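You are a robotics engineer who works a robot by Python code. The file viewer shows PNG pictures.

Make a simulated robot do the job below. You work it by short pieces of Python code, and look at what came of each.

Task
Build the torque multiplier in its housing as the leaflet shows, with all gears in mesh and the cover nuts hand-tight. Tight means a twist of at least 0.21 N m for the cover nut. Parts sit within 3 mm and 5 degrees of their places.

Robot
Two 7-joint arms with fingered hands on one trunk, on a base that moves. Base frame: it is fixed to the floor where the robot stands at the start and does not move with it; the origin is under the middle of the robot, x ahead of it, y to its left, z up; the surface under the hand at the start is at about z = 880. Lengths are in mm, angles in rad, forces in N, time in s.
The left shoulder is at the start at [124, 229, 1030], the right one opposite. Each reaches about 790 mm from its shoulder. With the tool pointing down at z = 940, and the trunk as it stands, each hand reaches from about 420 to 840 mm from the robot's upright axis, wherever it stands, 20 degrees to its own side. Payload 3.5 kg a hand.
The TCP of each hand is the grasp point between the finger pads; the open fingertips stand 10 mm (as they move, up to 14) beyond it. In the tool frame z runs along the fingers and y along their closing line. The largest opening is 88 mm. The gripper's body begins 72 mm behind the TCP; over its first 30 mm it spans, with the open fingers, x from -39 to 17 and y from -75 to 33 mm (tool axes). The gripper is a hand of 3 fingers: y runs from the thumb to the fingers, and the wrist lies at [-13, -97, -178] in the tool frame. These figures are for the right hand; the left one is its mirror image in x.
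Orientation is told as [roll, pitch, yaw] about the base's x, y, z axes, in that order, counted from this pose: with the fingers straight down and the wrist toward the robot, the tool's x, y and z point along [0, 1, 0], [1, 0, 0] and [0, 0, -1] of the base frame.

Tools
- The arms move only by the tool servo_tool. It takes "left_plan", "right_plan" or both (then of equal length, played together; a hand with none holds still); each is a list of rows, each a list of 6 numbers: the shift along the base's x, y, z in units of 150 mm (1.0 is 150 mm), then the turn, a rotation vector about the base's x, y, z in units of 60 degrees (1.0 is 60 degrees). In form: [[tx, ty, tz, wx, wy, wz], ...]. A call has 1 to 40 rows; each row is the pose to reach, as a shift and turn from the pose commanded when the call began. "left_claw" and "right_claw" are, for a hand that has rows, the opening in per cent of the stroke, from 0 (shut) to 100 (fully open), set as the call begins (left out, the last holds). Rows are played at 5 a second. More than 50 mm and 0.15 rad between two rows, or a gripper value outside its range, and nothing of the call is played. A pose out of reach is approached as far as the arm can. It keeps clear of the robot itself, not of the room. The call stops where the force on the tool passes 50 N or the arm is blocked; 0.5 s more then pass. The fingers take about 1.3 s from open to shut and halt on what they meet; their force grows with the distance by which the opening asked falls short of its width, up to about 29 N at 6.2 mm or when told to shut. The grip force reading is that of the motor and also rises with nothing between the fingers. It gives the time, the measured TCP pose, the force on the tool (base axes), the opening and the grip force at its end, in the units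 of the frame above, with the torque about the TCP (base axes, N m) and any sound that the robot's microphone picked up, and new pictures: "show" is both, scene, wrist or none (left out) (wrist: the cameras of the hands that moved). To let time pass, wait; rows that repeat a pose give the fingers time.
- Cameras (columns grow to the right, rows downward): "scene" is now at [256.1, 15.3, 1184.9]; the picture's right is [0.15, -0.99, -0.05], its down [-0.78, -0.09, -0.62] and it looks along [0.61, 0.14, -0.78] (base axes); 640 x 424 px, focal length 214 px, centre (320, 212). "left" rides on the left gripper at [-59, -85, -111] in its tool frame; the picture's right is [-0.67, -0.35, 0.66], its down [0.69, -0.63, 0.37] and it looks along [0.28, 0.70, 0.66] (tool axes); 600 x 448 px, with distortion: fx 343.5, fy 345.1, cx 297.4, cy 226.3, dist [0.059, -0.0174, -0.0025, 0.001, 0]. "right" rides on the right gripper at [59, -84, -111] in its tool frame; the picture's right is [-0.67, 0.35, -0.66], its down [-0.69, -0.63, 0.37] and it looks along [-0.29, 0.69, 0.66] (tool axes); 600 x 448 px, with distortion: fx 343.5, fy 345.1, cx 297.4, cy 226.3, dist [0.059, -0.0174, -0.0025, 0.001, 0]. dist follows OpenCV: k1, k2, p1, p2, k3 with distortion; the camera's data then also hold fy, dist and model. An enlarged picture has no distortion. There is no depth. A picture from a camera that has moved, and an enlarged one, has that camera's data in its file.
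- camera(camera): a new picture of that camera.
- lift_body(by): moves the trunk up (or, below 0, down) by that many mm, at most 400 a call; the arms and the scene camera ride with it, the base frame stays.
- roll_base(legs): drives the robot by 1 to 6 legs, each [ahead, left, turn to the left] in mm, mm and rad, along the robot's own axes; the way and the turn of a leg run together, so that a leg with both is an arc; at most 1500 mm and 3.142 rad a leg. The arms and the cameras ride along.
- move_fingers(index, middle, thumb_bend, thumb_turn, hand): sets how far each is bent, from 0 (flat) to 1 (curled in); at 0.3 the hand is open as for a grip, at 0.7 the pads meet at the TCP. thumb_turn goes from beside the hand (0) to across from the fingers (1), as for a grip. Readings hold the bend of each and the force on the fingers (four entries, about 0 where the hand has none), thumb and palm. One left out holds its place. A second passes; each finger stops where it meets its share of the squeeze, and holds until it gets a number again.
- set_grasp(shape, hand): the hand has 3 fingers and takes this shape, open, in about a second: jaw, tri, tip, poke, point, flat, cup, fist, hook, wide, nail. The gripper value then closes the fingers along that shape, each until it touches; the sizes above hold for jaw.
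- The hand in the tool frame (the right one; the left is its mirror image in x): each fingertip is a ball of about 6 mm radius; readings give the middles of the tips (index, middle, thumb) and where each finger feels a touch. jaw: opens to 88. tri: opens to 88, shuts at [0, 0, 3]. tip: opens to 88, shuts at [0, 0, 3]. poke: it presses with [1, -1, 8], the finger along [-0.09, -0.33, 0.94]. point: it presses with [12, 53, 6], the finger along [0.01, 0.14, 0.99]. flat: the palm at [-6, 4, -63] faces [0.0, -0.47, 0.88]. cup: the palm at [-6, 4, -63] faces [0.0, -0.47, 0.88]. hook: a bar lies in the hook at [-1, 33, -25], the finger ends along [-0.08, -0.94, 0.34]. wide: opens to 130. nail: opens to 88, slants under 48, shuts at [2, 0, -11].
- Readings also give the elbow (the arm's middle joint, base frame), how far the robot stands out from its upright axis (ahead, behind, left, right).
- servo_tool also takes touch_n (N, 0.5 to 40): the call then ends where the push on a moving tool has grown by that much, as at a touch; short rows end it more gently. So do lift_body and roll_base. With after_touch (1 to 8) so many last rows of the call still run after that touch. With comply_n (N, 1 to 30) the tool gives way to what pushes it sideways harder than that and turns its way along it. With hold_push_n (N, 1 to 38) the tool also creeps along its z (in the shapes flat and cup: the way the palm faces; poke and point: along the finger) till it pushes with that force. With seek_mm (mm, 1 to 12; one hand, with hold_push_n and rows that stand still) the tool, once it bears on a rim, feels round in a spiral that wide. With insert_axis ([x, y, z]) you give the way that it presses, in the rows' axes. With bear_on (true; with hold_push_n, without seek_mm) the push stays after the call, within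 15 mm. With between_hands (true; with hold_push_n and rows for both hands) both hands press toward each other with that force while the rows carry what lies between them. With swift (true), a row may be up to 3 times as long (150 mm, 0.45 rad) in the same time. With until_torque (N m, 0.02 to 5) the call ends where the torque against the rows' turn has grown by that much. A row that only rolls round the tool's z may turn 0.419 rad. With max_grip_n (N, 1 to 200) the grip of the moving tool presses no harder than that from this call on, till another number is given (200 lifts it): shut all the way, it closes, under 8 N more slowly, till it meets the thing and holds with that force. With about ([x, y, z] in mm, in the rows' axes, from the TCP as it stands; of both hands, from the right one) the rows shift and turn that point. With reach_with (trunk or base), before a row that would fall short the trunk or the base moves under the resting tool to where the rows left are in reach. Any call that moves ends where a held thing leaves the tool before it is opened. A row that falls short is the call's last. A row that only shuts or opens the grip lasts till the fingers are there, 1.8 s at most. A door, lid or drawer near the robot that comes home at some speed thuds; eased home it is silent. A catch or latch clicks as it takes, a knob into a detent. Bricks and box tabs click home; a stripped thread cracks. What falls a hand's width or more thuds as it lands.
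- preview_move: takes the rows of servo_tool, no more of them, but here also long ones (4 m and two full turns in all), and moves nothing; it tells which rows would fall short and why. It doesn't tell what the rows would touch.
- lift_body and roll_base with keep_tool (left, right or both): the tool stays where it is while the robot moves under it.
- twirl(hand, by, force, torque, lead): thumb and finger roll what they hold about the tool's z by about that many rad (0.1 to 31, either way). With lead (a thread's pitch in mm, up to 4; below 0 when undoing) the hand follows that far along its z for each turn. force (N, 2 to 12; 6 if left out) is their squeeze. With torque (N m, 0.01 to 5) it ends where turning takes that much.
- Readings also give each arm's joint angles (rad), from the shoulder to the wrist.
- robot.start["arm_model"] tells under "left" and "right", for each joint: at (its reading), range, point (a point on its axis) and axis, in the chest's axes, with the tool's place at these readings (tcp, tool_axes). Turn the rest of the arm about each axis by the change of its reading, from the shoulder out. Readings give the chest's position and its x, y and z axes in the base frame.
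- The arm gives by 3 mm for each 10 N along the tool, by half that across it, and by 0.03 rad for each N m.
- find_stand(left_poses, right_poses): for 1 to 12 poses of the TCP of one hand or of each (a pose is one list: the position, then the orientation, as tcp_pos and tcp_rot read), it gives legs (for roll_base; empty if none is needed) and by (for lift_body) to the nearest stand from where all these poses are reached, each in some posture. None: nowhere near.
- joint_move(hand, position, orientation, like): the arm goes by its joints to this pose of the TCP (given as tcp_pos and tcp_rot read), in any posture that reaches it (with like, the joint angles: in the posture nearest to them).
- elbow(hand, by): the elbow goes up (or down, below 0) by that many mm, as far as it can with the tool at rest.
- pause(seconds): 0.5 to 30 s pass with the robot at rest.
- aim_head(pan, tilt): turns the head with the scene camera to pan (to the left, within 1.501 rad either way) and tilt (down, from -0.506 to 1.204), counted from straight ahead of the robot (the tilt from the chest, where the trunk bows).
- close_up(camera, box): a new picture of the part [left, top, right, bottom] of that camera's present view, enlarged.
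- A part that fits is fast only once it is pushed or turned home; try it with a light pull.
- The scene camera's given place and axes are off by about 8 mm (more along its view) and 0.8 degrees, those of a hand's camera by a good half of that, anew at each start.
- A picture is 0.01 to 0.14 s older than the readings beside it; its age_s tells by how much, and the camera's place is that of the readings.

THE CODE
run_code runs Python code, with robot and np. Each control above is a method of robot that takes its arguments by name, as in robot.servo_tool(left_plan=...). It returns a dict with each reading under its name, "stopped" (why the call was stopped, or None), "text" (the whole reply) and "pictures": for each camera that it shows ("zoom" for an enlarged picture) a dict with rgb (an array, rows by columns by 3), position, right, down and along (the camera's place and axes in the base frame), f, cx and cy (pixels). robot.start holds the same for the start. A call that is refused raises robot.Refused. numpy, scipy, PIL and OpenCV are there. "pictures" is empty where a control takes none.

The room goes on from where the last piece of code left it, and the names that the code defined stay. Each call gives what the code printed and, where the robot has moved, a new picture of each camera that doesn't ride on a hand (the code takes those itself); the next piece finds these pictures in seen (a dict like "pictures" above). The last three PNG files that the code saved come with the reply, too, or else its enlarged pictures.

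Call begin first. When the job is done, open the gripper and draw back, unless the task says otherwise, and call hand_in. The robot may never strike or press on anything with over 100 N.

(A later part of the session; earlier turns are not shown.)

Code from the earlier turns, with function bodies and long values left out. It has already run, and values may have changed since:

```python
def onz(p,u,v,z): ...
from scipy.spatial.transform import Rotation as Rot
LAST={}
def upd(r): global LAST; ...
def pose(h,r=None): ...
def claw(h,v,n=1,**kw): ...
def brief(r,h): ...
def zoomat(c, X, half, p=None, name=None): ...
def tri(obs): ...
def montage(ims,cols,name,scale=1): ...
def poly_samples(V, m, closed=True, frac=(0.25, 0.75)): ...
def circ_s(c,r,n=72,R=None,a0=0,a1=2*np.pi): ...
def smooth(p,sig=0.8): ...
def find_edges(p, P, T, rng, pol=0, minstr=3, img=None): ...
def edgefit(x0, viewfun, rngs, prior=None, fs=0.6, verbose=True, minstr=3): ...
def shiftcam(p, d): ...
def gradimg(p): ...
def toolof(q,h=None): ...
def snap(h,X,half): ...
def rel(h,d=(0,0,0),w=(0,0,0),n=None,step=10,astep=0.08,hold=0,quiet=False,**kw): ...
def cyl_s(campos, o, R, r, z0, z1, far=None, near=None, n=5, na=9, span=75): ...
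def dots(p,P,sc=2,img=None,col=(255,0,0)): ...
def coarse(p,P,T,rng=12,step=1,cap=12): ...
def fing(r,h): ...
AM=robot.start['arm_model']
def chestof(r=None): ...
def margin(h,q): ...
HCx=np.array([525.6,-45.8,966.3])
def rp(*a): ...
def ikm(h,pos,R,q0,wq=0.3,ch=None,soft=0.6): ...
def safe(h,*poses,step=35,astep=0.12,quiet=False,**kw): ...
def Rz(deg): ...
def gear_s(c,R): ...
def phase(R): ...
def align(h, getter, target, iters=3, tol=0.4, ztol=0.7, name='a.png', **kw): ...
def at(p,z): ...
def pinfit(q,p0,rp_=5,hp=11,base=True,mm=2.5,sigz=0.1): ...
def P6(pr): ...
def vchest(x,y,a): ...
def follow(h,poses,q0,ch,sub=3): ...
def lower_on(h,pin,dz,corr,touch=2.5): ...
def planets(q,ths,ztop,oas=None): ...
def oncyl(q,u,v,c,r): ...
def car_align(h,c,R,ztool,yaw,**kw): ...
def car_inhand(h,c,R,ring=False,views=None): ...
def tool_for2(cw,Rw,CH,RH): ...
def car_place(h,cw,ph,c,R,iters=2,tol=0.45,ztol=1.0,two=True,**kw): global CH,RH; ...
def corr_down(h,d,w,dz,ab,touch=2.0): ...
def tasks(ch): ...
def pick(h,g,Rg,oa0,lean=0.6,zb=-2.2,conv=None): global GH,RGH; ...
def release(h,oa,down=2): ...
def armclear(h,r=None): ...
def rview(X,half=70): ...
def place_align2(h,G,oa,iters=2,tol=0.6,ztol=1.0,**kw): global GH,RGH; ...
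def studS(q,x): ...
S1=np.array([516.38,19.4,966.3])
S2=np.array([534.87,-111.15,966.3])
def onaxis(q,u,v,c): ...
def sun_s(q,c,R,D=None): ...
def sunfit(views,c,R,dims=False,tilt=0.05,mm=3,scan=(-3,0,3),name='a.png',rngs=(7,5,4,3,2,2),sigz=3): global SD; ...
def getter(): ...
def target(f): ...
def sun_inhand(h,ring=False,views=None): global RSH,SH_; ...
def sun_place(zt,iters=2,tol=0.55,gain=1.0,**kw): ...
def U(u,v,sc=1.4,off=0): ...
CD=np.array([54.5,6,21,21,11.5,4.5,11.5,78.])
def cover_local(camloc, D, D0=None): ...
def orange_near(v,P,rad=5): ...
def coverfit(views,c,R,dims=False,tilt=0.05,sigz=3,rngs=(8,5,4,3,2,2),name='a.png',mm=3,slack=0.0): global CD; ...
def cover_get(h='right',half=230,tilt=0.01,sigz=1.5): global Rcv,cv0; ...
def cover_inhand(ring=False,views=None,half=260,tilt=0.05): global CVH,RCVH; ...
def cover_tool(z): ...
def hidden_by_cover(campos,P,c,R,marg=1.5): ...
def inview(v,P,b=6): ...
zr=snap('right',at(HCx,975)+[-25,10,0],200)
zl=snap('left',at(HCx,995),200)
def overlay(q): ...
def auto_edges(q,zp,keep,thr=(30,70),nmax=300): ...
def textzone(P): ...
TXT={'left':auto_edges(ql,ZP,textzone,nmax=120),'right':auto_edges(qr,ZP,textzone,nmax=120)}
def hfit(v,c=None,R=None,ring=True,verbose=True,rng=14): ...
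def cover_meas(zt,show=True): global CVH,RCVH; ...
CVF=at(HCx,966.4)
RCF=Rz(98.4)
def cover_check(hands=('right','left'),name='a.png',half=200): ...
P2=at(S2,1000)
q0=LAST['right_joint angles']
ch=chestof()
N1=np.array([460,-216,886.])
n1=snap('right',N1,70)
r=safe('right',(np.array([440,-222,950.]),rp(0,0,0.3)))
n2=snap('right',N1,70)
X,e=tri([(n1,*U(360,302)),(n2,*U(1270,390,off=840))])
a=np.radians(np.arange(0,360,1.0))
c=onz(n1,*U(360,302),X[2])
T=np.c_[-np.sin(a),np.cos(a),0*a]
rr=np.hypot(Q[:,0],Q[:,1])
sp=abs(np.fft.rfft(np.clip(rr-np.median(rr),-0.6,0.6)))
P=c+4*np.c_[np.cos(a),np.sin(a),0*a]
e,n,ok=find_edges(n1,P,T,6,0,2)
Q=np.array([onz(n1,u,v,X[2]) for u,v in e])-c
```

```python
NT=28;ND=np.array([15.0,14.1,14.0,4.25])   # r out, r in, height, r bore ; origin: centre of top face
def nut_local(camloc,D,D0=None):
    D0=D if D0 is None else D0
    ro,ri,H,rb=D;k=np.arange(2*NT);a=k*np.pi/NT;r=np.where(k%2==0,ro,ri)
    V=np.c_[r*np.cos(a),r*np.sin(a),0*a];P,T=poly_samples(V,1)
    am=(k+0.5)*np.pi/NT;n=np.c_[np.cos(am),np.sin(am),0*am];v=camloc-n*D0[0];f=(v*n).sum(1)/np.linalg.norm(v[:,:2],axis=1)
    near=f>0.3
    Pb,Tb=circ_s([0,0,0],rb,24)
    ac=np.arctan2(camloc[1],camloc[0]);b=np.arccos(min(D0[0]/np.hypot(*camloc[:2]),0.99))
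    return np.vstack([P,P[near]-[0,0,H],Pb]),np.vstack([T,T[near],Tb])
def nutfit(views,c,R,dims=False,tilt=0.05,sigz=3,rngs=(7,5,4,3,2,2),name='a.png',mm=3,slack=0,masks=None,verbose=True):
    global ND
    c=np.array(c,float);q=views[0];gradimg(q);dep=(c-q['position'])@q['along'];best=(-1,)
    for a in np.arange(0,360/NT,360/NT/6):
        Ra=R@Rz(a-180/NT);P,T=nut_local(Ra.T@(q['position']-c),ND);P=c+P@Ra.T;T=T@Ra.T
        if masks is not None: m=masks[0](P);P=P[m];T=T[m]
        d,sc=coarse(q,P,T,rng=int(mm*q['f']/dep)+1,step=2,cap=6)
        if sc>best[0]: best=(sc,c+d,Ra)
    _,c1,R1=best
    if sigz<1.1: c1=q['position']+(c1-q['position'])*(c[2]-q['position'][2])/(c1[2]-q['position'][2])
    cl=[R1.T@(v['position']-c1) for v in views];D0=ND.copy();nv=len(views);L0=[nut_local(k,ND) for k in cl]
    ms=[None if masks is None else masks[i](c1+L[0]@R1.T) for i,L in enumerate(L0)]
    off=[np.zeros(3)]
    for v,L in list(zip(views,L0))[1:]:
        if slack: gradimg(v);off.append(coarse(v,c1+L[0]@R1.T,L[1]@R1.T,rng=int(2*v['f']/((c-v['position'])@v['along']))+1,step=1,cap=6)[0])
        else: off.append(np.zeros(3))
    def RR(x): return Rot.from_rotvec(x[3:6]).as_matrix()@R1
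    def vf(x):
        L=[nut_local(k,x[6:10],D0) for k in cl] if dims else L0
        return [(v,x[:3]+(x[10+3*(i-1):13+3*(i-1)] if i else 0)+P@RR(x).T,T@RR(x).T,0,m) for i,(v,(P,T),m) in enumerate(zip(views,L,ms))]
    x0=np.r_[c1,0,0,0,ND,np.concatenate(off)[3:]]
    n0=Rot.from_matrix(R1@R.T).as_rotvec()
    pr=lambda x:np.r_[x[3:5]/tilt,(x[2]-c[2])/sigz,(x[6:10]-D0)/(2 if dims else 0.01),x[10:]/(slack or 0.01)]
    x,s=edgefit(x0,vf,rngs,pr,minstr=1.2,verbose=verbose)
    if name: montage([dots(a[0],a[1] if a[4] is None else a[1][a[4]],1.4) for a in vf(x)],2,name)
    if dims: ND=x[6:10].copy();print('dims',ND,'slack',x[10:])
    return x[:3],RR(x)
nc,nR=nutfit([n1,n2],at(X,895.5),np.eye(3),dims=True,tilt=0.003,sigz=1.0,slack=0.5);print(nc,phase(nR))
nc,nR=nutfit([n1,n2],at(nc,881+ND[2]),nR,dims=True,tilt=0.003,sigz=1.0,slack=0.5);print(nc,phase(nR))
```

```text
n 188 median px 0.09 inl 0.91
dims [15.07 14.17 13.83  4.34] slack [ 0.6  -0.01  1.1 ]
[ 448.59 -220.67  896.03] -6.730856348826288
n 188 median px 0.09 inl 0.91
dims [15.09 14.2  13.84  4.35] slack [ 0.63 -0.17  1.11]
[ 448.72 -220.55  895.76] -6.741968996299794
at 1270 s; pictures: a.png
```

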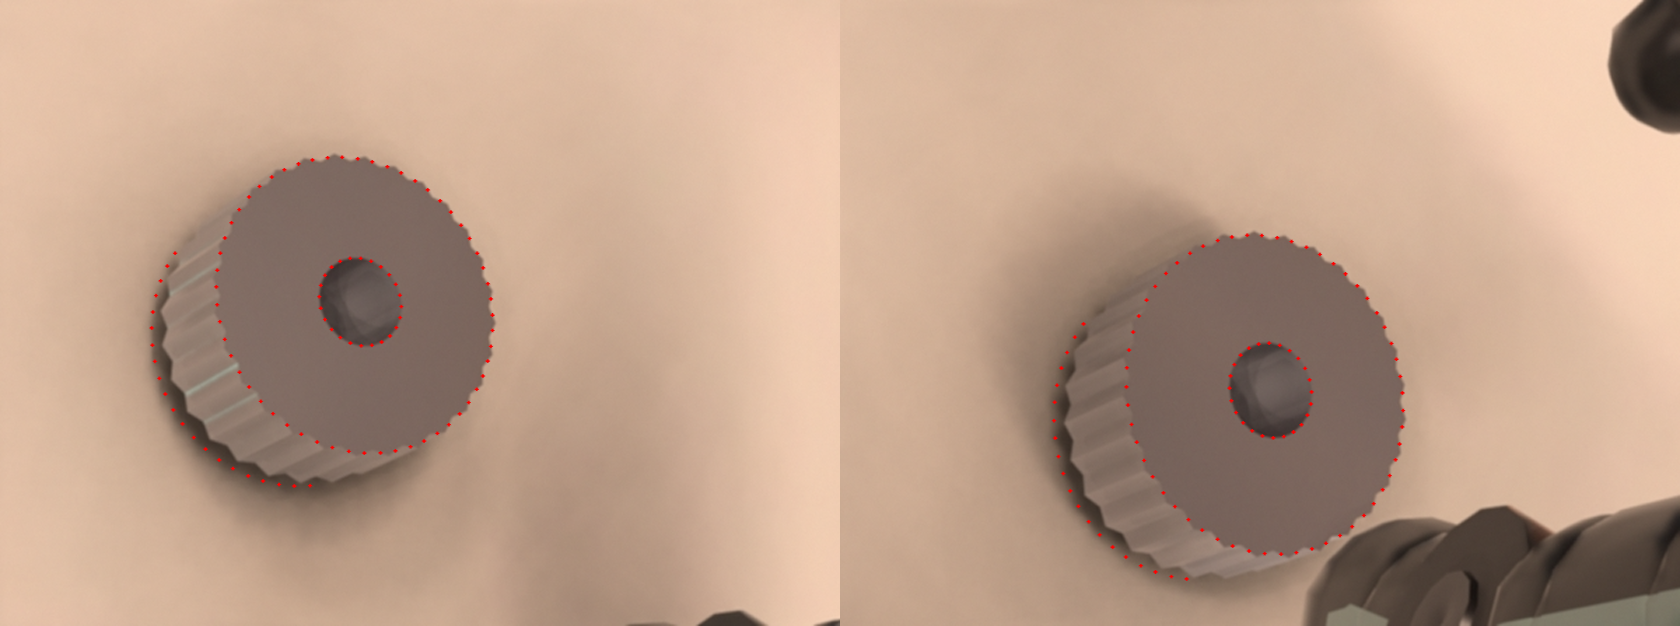

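```python
ND[2]=11.3
nc,nR=nutfit([n1,n2],nc,nR,dims=True,tilt=0.003,sigz=2.0,slack=0.5,rngs=(3,2,2),name=None);print(nc,phase(nR))
zl1=snap('left',nc,25)
zr1=snap('right',[730,75,888],30)
zs1=zoomat('scene',[730,75,888],14)
zs2=zoomat('scene',nc,16)
montage([zl1,zr1,zs1,zs2],2,'a.png',1.2)
```

```text
n 195 median px 0.08 inl 1.00
dims [15.05 14.16 11.09  4.34] slack [0.47 0.14 1.23]
[ 448.48 -220.76  896.25] -6.739283222442109
at 1270 s; pictures: a.png
```

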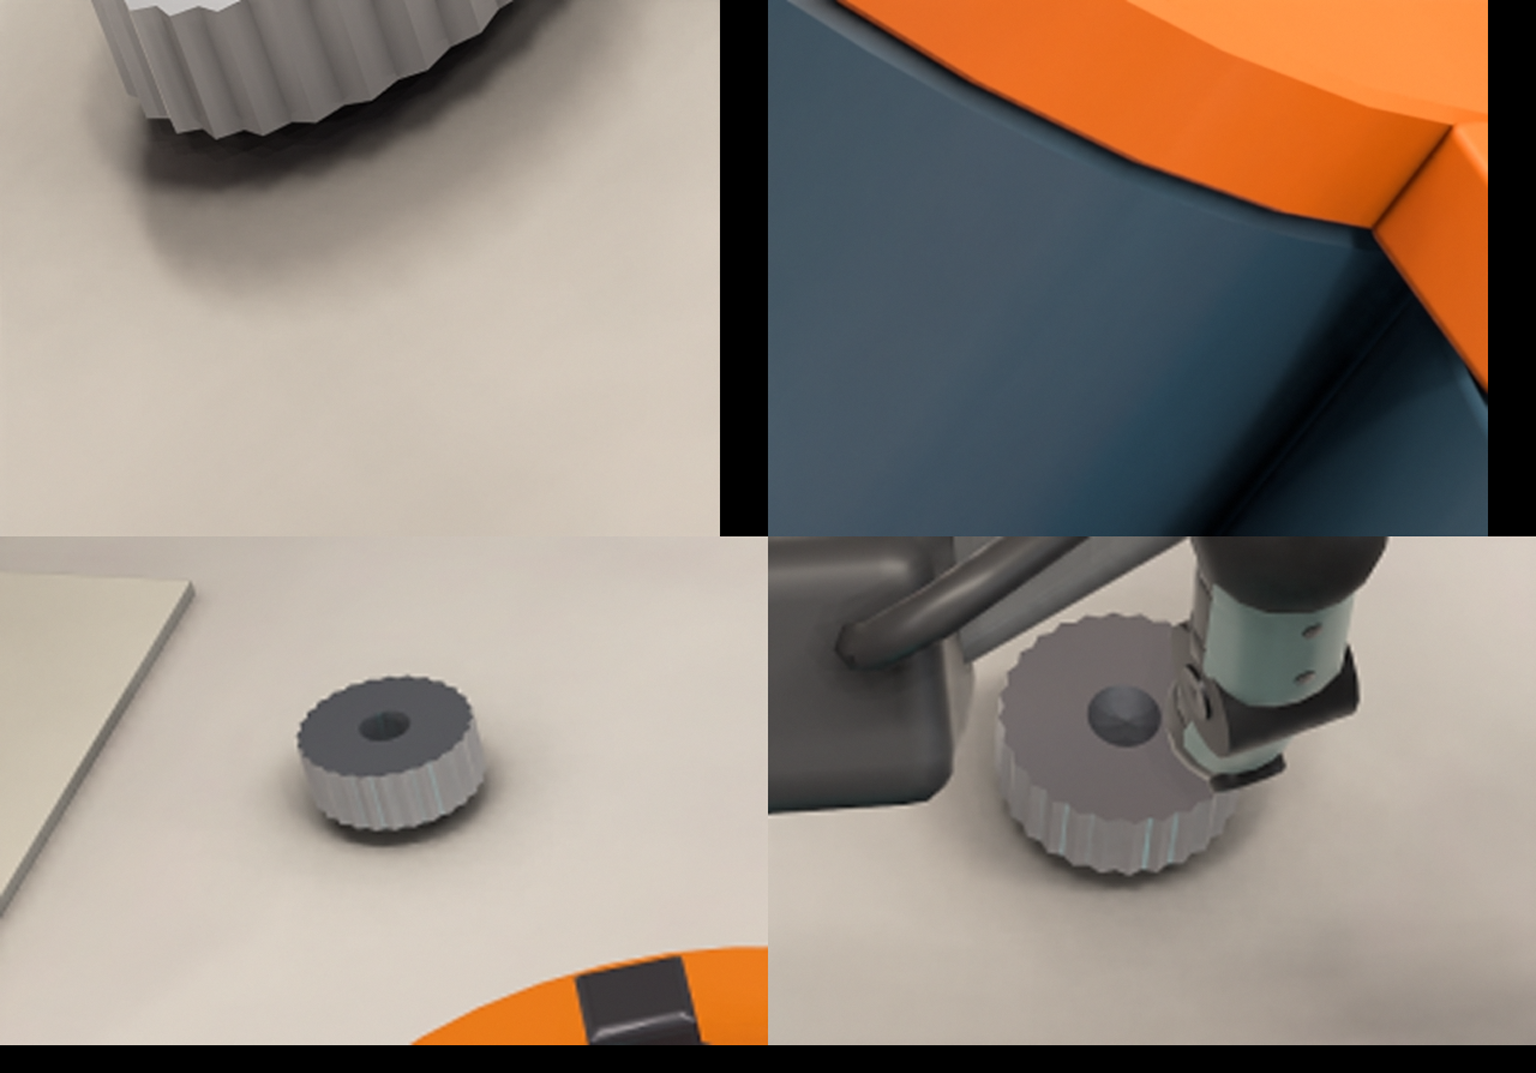

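```python
ND=np.array([15.03,14.14,11.06,4.32])
NHt=np.array([0.3,-0.7,-1.7])
Rg=rp(0,0,0.6)
r=claw('right',52,n=2)
r=safe('right',(at(nc,920)-Rg@NHt*[1,1,0],Rg),step=15);fing(r,'right')
def nut_get(h='right',half=80,mm=4,tilt=0.005,sigz=2,masks=None):
    global nc,nR
    z=snap(h,nc+[0,0,-4],half);nc,nR=nutfit([z],nc,nR,tilt=tilt,sigz=sigz,mm=mm,masks=masks);t,Rt=toolof(z['full'])
    print('nut',nc,'n%',(nR[:2,2]*100).round(1),'in tool',Rt.T@(nc-t))
    return nc,t,Rt
_,t,Rt=nut_get()
```

```text
right t 1272.0 pos [451.8, -221.9, 918.7] rot [-0.009, 0.003, 0.604] F [-0.2, -0.2, 0.5] M [0.02, -0.01, -0.01] w 44.1 gf 0.0 stop None
  q [1.454, 0.826, -1.136, 2.131, 1.388, -1.555, 1.497]
  tips [[0.1, 27.7, 3.2], [-7.8, -2.4, -39.5], [0.4, -27.9, 3.0]] ff [0.0, 0.0, 0.0, 0.0, 0.0, 0.0] touch None
n 98 median px 0.08 inl 0.98
nut [ 449.73 -220.75  896.3 ] n% [-0.1  0.1] in tool [ 1.89 -1.05 22.89]
at 1272 s; pictures: scene, a.png
```

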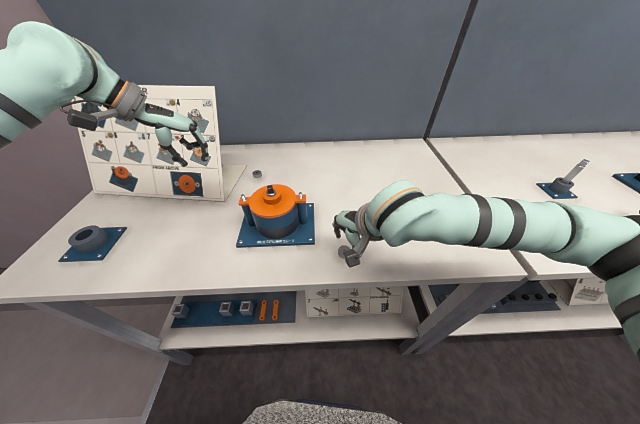

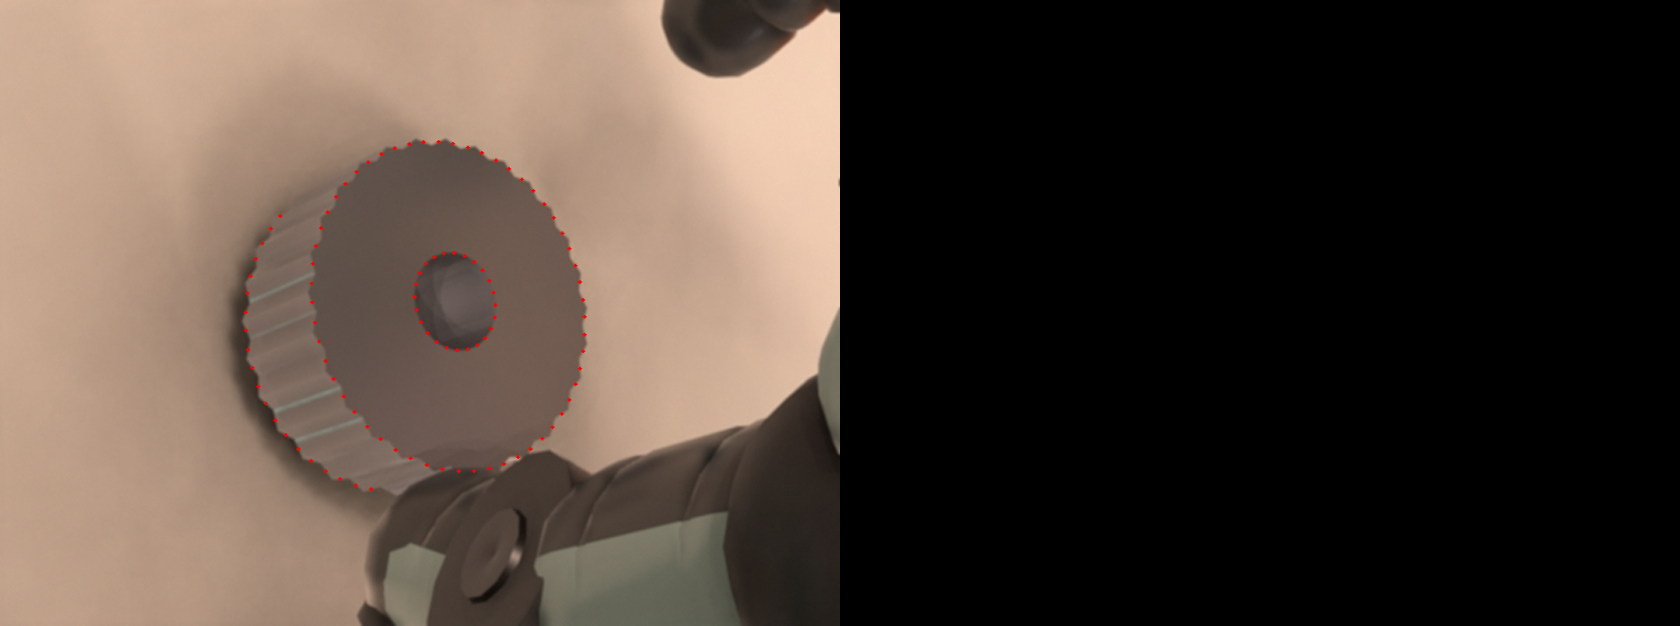

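```python
NHt=np.array([0.2,-0.4,-2.0])
d=nc-Rg@NHt-t
r=rel('right',d,Rot.from_matrix(Rg@Rt.T).as_rotvec(),n=7,hold=1,touch_n=2);fing(r,'right')
_=align('right',lambda:nut_get(half=95),lambda c:(c-Rg@NHt,Rg),iters=3,tol=0.6,ztol=0.8,touch_n=2)
```

```text
right t 1274.0 pos [448.0, -219.2, 894.0] rot [0.002, 0.0, 0.599] F [-0.6, -0.5, 0.5] M [0.0, 0.0, 0.0] w 44.1 gf 0.1 stop None
  tips [[0.1, 27.7, 3.2], [-7.8, -2.4, -39.5], [0.4, -27.9, 3.0]] ff [0.1, 0.0, 0.0, 0.1, 0.1, 0.1] touch None
n 99 median px 0.07 inl 1.00
nut [ 448.65 -220.57  895.83] n% [0.2 0.1] in tool [-1.07  0.01 -2.2 ]
 err [ 1.06 -0.82  0.2 ] [-0.05 -0.01 -0.05]
n 98 median px 0.08 inl 1.00
nut [ 449.03 -219.81  897.62] n% [0.1 0. ] in tool [ 1.61 -0.8  -2.16]
 err [-1.11  0.94  0.17] [ 0.01 -0.45  0.4 ]
n 99 median px 0.08 inl 1.00
nut [ 449.09 -220.77  897.08] n% [ 0.3 -0. ] in tool [-0.13 -0.46 -1.19]
 err [ 0.14 -0.31 -0.81] [ 0.05 -0.03 -0.25]
n 99 median px 0.09 inl 1.00
nut [ 449.06 -220.75  897.17] n% [0.3 0. ] in tool [ 0.27 -0.58 -1.79]
 err [-0.18 -0.05 -0.21] [ 0.05 -0.03 -0.23]
at 1277 s; pictures: scene, a.png
```

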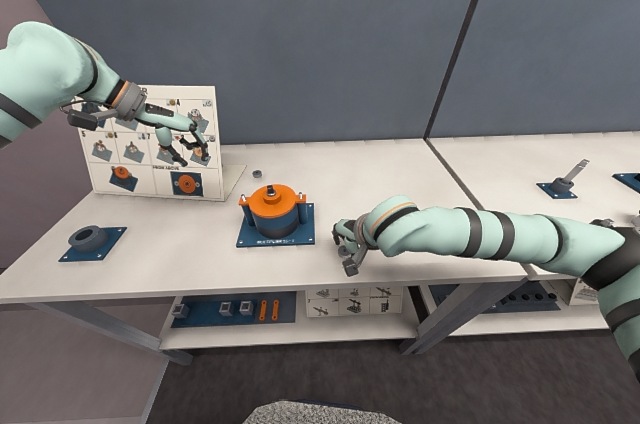

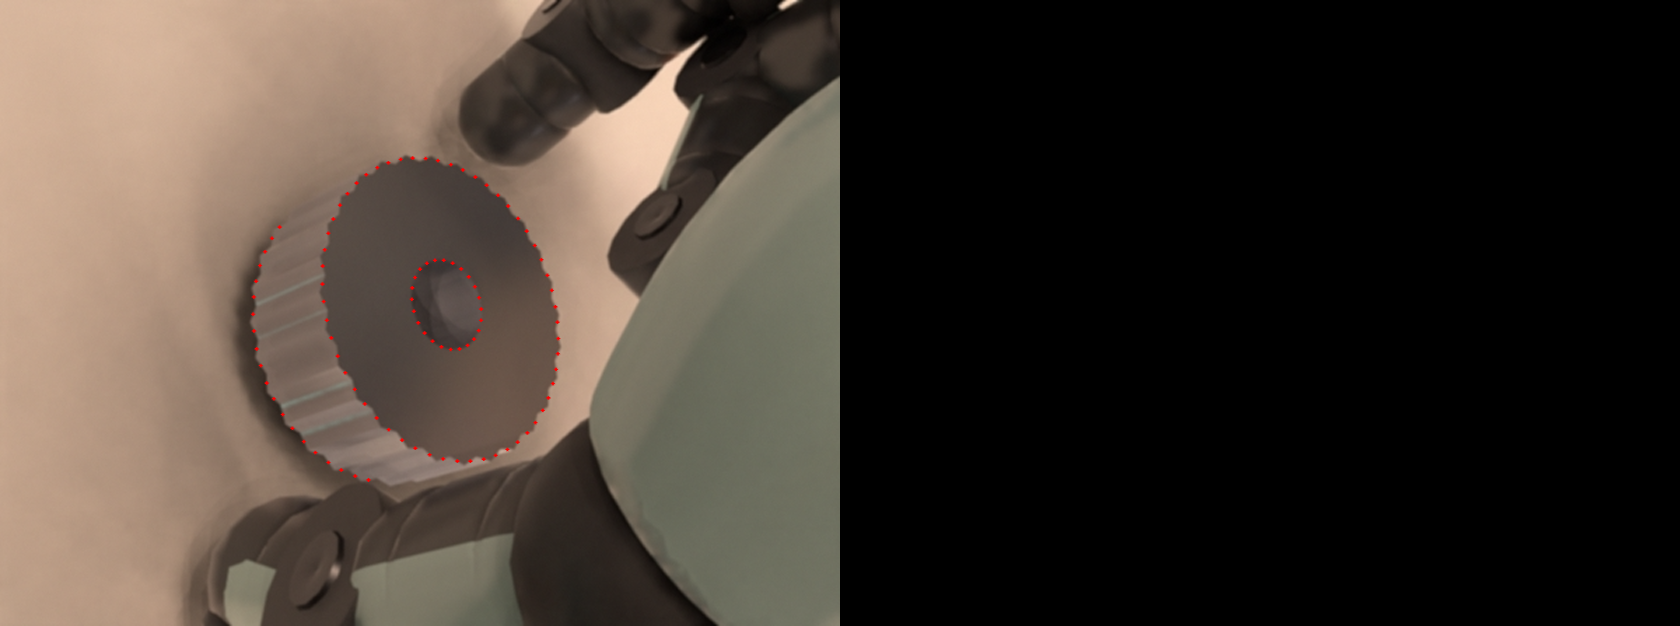

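```python
r=claw('right',39,n=2,max_grip_n=6)
r=claw('right',0,n=8,max_grip_n=6);brief(r,'right');fing(r,'right')
def fingermask(v,h):
    # hides samples behind the thumb and index (capsules from the tips toward the hand)
    t,Rt=pose(h);tips=LAST[h+'_fingertips'];o=v['position']
    caps=[(np.array(tips[2])+[0,0,2],np.array(tips[2])+[0,-14,-32],7.5),(np.array(tips[2])+[0,-16,-40],np.array(tips[2])+[0,-24,-70],13),(np.array(tips[0])+[0,0,2],np.array(tips[0])+[0,18,-30],6.5)]
    def f(P):
        ok=inview(v,P)
        for a,b,rad in caps:
            for s in np.linspace(0,1,10):
                C=t+Rt@(a+(b-a)*s);D=P-o;L=np.linalg.norm(D,axis=1);D=D/L[:,None];k=D@(C-o)
                ok&=~((np.linalg.norm(C-o-D*k[:,None],axis=1)<rad)&(k<L+1))
        return ok
    return f
def nut_inhand(h,half=95,name='a.png',tilt=0.1):
    global NH,RNH
    t,Rt=pose(h);z=snap(h,t+Rt@NH+[0,0,-4],half);t,Rt=toolof(z['full'])
    c,R=nutfit([z],t+Rt@NH,Rt@RNH,tilt=tilt,sigz=3,mm=3,masks=[fingermask(z,h)],name=name)
    NH,RNH=Rt.T@(c-t),Rt.T@R
    print('t',LAST['clock'],'nut',c,'n%',(R[:2,2]*100).round(1),'in tool',NH,(RNH[:2,2]*100).round(1),'phase %.1f'%phase(R))
    return c,R
t,Rt=pose('right');NH=np.array([0.27,-0.58,-1.79]);RNH=Rt.T@nR
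_=nut_inhand('right')
r=rel('right',[0,0,10],n=4,hold=2);fing(r,'right')
_=nut_inhand('right')
```

```text
right t 1280.1 pos [448.8, -220.9, 894.4] rot [-0.001, 0.0, 0.602] F [0.5, -0.9, 0.3] M [0.01, 0.0, -0.01] w 24.7 gf 6.4 stop None
  tips [[-0.1, 17.4, 4.5], [-6.7, -2.5, -48.5], [-0.8, -19.5, 2.6]] ff [5.4, 0.1, 0.0, 0.1, 5.3, 0.0] touch [[0.5, 15.7, 5.1], None, [-0.5, -14.7, 2.0]]
n 79 median px 0.10 inl 0.99
t 1280.1 nut [ 448.2  -219.76  897.67] n% [ 0.2 -0.2] in tool [ 0.29 -0.73 -1.9 ] [-0.4  0. ] phase -7.4
right t 1281.4 pos [450.2, -219.9, 903.7] rot [-0.001, 0.0, 0.602] F [0.5, 0.2, -0.6] M [-0.05, 0.0, -0.01] w 24.7 gf 5.6 stop None
  tips [[-0.1, 17.4, 4.5], [-6.7, -2.5, -48.5], [-0.8, -19.5, 2.6]] ff [5.4, 0.0, 0.1, 0.0, 5.4, 0.0] touch [[0.2, 15.8, 4.0], None, [-0.3, -14.4, 2.6]]
n 74 median px 0.10 inl 1.00
t 1281.4 nut [ 448.27 -220.56  905.59] n% [ 0.9 -0.5] in tool [ 0.23 -0.69 -1.82] [-1.   0.3] phase -7.3
at 1281 s; pictures: scene, a.png
```

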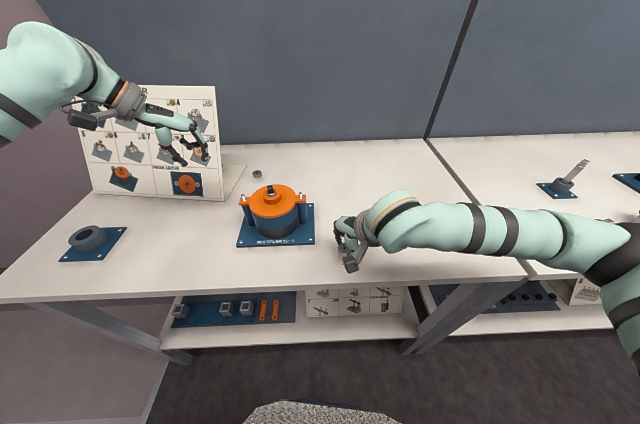

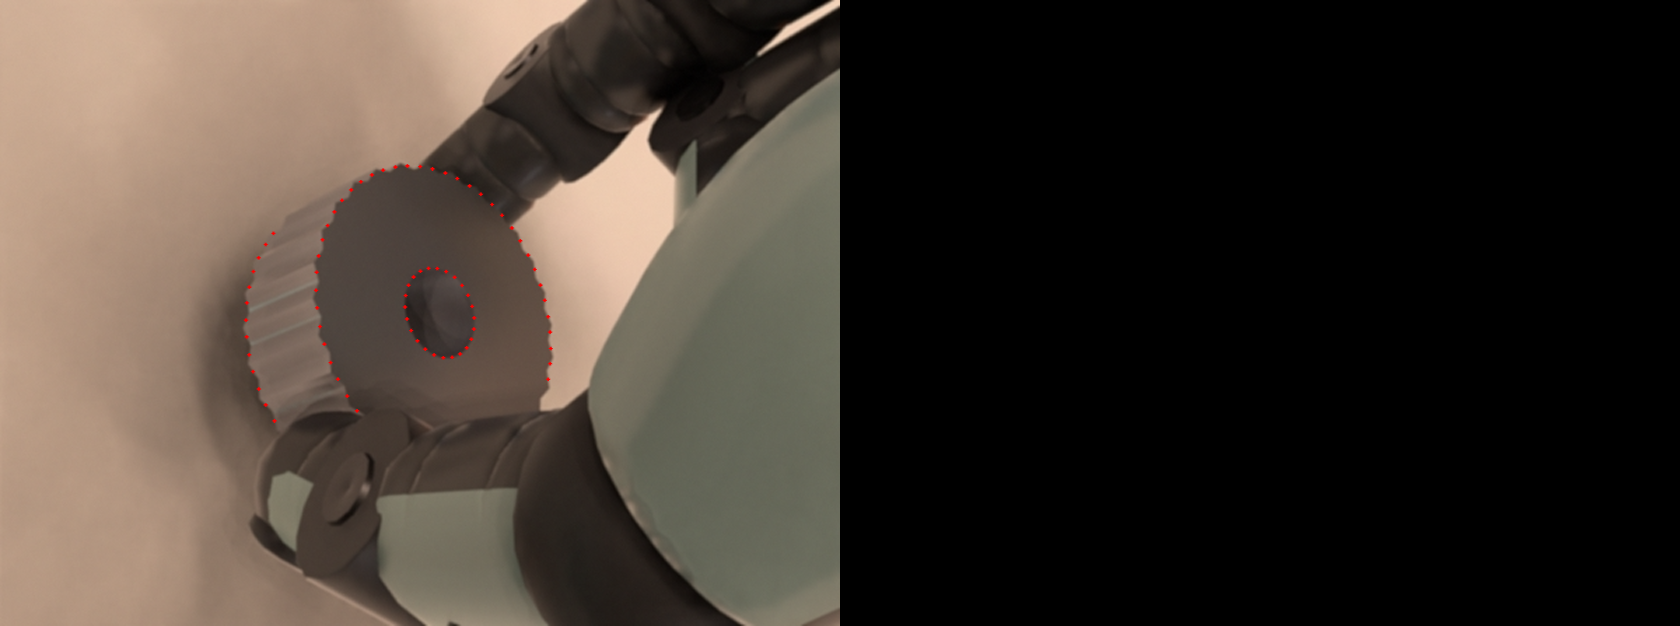

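```python
CVF=at(HCx,966.45)+[-0.1,-0.4,0];RCF=Rz(98.62)
t,Rt=pose('right')
r=safe('right',(at(t,1030)+[0,-5,0],rp(0,0,0.9)),step=18,astep=0.06)
YS=1.6
r=safe('right',(at(S2,1030),rp(0,0,YS)),step=15,astep=0.08);fing(r,'right');armclear('right')
_=nut_inhand('right',name=None)
zr=snap('right',at(S2,990),170);zl=snap('left',at(S2,1000),60)
montage([zr,zl],2,'a.png',1.4)
```

```text
NOT CLEAR ('table', 0, array([ 465., -210.,  899.])) ('table', 0, array([ 465., -210.,  899.]))
Traceback (most recent call last):
  File "code249", line 3, in <module>
    r=safe('right',(at(t,1030)+[0,-5,0],rp(0,0,0.9)),step=18,astep=0.06)
  File "code129", line 22, in safe
    assert clear_ok(h,poses)
           ~~~~~~~~^^^^^^^^^
AssertionError
at 1281 s; pictures: none, as the robot has not moved
```

```python
r=rel('right',[0,0,20],n=3)
t,Rt=pose('right')
r=safe('right',(at(t,1030)+[0,-5,0],rp(0,0,0.9)),step=18,astep=0.06)
YS=1.6
r=safe('right',(at(S2,1030),rp(0,0,YS)),step=15,astep=0.08);fing(r,'right');armclear('right')
_=nut_inhand('right',name=None)
zr=snap('right',at(S2,990),170);zl=snap('left',at(S2,1000),60)
montage([zr,zl],2,'a.png',1.4)
```

```text
right t 1282.5 pos [449.0, -220.9, 923.5] rot [-0.001, 0.0, 0.602] F [-0.8, -0.2, -1.1] M [-0.02, -0.05, -0.03] w 24.7 gf 5.7 stop None
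right t 1284.0 pos [449.5, -226.0, 1031.3] rot [0.001, 0.0, 0.893] F [0.2, -0.4, -0.5] M [-0.02, 0.0, 0.0] w 24.7 gf 6.4 stop None
  q [1.625, 0.929, -0.962, 2.049, 1.824, -1.499, 1.059]
right t 1286.6 pos [535.4, -109.5, 1029.4] rot [0.0, -0.003, 1.6] F [0.8, 0.9, -0.4] M [-0.01, -0.02, -0.01] w 24.7 gf 6.1 stop None
  q [1.705, 0.37, -0.843, 1.105, 2.157, -1.642, -0.051]
  tips [[-0.1, 17.4, 4.5], [-6.7, -2.5, -48.5], [-0.8, -19.5, 2.6]] ff [5.3, 0.0, 0.0, 0.0, 5.3, 0.0] touch [[0.3, 15.4, 4.9], None, [-0.1, -15.0, 2.1]]
 elbow [ 383. -422. 1117.] wrist [ 547. -205. 1210.] [('stud1', 263), ('stud2', 190), ('hub', 210), ('leaflet', 337)]
n 74 median px 0.14 inl 0.97
t 1286.6 nut [ 534.78 -111.74 1033.18] n% [1.5 0.9] in tool [ 0.23 -0.86 -2.06] [-1.3  1.1] phase 49.6
at 1287 s; pictures: scene, a.png
```

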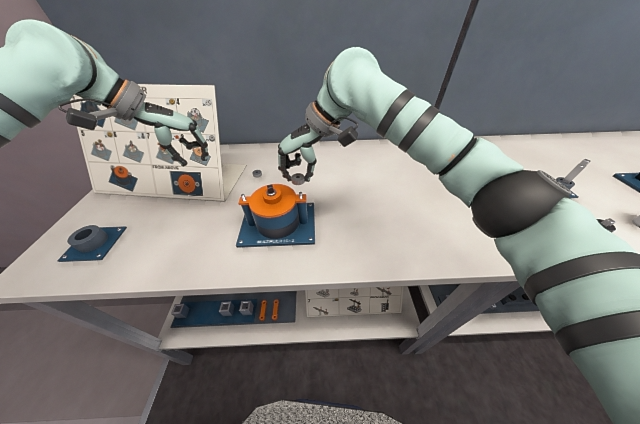

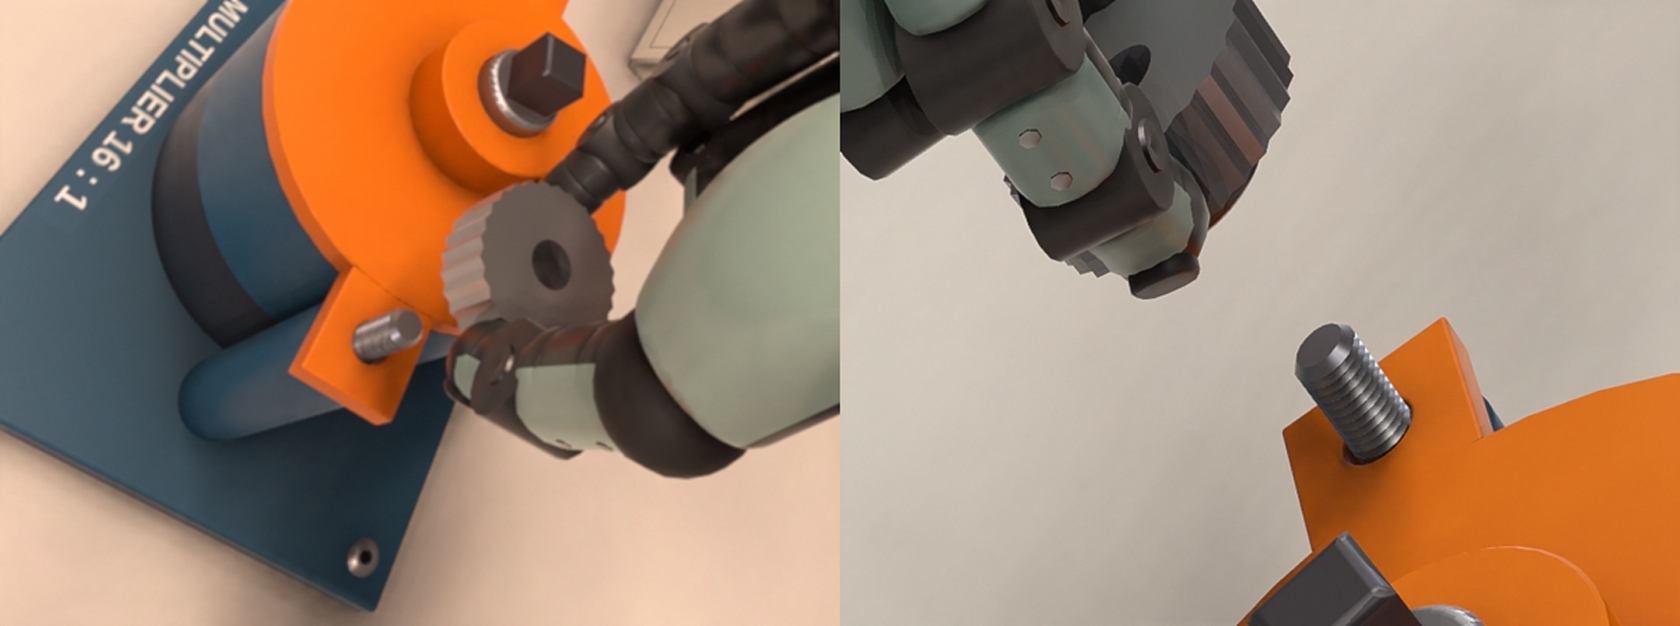

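```python
def behind_sphere(o,P,C,rad):
    D=P-o;L=np.linalg.norm(D,axis=1);D=D/L[:,None];k=D@(C-o)
    return (np.linalg.norm(C-o-D*k[:,None],axis=1)<rad)&(k<L+1)
def cfit(v,nuts=(),hands=('right','left'),rng=14,verbose=False,studs=True):
    smooth(v);gradimg(v);o=v['position']
    P,T,l=cover_local(RCF.T@(o-CVF),CD);m=(l!=1)&(l!=3);P=CVF+P[m]@RCF.T;T=T[m]@RCF.T
    ok=orange_near(v,P,8);P,T=P[ok],T[ok]
    if studs:
        for S in (S1,S2):
            a,b=cyl_s(o,at(S,0),np.eye(3),3.9,975,985,None,None,n=6);a2,b2=circ_s(at(S,988.2),2.8,10)
            P=np.vstack([P,a,a2]);T=np.vstack([T,b,b2])
    Pt,Tt=TXT['left']
    def vis(P):
        m=inview(v,P)
        for h in hands: m&=fingermask(v,h)(P)
        for c in nuts: m&=~behind_sphere(o,P,c-[0,0,6],17.5)
        return m
    m=vis(P);mt=vis(Pt)&~hidden_by_cover(o,Pt,CVF,RCF,3);P,T,Pt,Tt=P[m],T[m],Pt[mt],Tt[mt]
    d,sc=coarse(v,np.vstack([P,Pt[::3]]),np.vstack([T,Tt[::3]]),rng=rng)
    vf=lambda x:[(shiftcam(v,x),P,T,0)]+([(shiftcam(v,x),Pt[::2],Tt[::2],1)] if len(Pt)>10 else [])
    x,s=edgefit(np.r_[-d,0,0,0],vf,[4,3,2,1.5],lambda x:np.r_[x[:3]/1.5,x[3:]/0.002],verbose=verbose)
    if verbose: print(' shift',x[:3],np.degrees(x[3:]))
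    return shiftcam(v,x),x,np.vstack([P,Pt[::2]])
t,Rt=pose('right');ncur=t+Rt@NH
zr=snap('right',at(S2,985)+[-8,10,0],190);zl=snap('left',at(HCx,975)+[0,-10,0],130)
qr,xr,Pr=cfit(zr,[ncur],verbose=True,studs=False);ql,xl,Pl=cfit(zl,[ncur],verbose=True,studs=False)
sr=shiftcam(snap('right',at(S2,981),45),xr);sl=shiftcam(snap('left',at(S2,981),35),xl)
def studsamp(q,c,zt): 
    a,b=cyl_s(q['position'],at(c,0),np.eye(3),3.9,975,985,None,None,n=8);a2,b2=circ_s(at(c,zt),2.8,16);return np.vstack([a,a2]),np.vstack([b,b2])
x,s=edgefit(np.r_[S2[:2],988.2],lambda x:[(q,*studsamp(q,np.r_[x[:2],0],x[2]),0) for q in (sr,sl)],[8,5,3,2],minstr=1.5)
print(x,S2)
montage([dots(qr,Pr,1.4),dots(ql,Pl,1.4)]+[dots(q,studsamp(q,np.r_[x[:2],0],x[2])[0],1.4) for q in (sr,sl)],2,'a.png')
```

```text
n 134 median px 0.18 inl 0.96
 shift [ 0.44  2.5  -0.9 ] [-0.13  0.01  0.14]
n 129 median px 0.20 inl 0.95
 shift [ 0.81 -0.07 -0.45] [-0.04 -0.04 -0.03]
n 49 median px 0.54 inl 0.63
[ 534.85 -111.5   987.69] [ 534.87 -111.15  966.3 ]
at 1287 s; pictures: a.png
```

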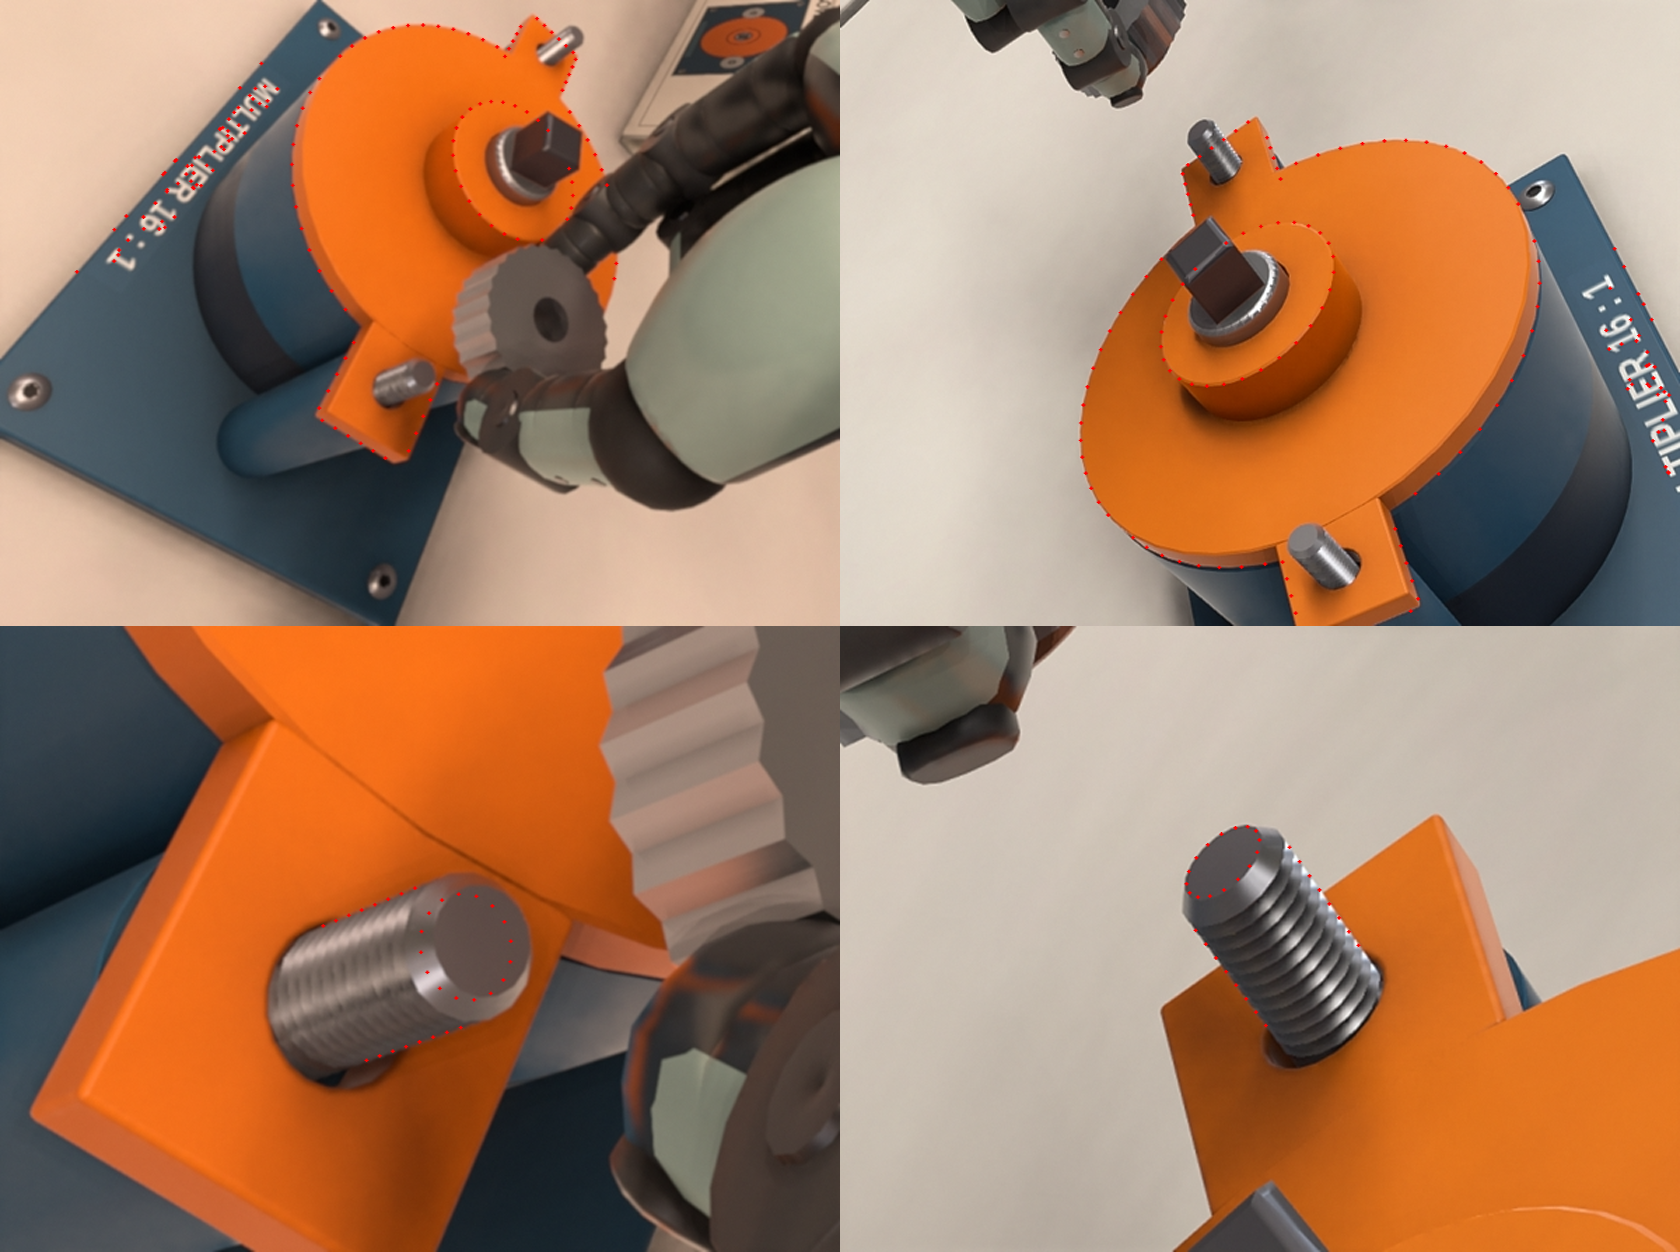

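```python
print(tri([(sr,*U(480,943-626)),(sl,*U(1223,863-626,off=840))]))
def nut_meas(h,S,zt,other=None,show=True):
    global NH,RNH
    t,Rt=pose(h);c=t+Rt@NH
    v=snap(h,at(S,985)+(HCx-S)*[0.2,0.2,0],200);q,x,Pq=cfit(v,[c],hands=(h,))
    z=shiftcam(snap(h,c+[0,0,-8],90),x);z['hand']=h
    t,Rt=toolof(q);t0,Rt0=pose(h)
    c,R=nutfit([z],t+Rt@NH,Rt@RNH,tilt=0.1,sigz=3,mm=2,masks=[fingermask(v,h)],name=None,verbose=False)
    NH,RNH=Rt.T@(c-t),Rt.T@R
    bot=c-15*R[:,2]
    print('t',LAST['clock'],'top z %.2f'%c[2],'bottom-S',(bot-S)[:2],'top-S',(c-S)[:2],'n%',(R[:2,2]*100).round(1),'in tool',NH,'phase %.1f'%phase(R))
    ims=[dots(z,c+nut_local(R.T@(z['position']-c),ND)[0]@R.T,1.4)]
    if other:
        v2=snap(other,at(HCx,975)+(S-HCx)*[0.3,0.3,0],150);q2,x2,P2=cfit(v2,[c]);z2=shiftcam(snap(other,c+[0,0,-12],55),x2)
        ims.append(dots(z2,c+nut_local(R.T@(z2['position']-c),ND)[0]@R.T,1.4))
    else: ims.append(dots(q,Pq,1.4))
    if show: montage(ims,2,'a.png')
    ax=np.cross(R[:,2],[0,0,1.])
    return c,R,at(S,zt-15)-bot,ax,bot-t
nc,nR,d,w,ab=nut_meas('right',S2,1007,'left')
r=rel('right',d,w,n=7,hold=1,about=[float(a) for a in ab],touch_n=2)
nc,nR,d,w,ab=nut_meas('right',S2,1003,'left')
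```

```text
(array([ 535.  , -111.05,  987.98]), [0.31, 0.31])
t 1286.6 top z 1032.02 bottom-S [-0.26  1.78] top-S [-0.05  1.94] n% [1.4 1.1] in tool [ 0.21 -0.82 -2.03] phase 49.7
right t 1288.5 pos [535.2, -112.0, 1005.0] rot [-0.014, -0.016, 1.602] F [-0.7, -0.1, -1.5] M [-0.03, 0.01, -0.02] w 24.7 gf 5.8 stop None
t 1288.5 top z 1006.63 bottom-S [-0.49 -1.5 ] top-S [-0.52 -1.56] n% [-0.2 -0.4] in tool [ 0.2  -0.81 -2.01] phase 50.0
at 1288 s; pictures: scene, a.png
```

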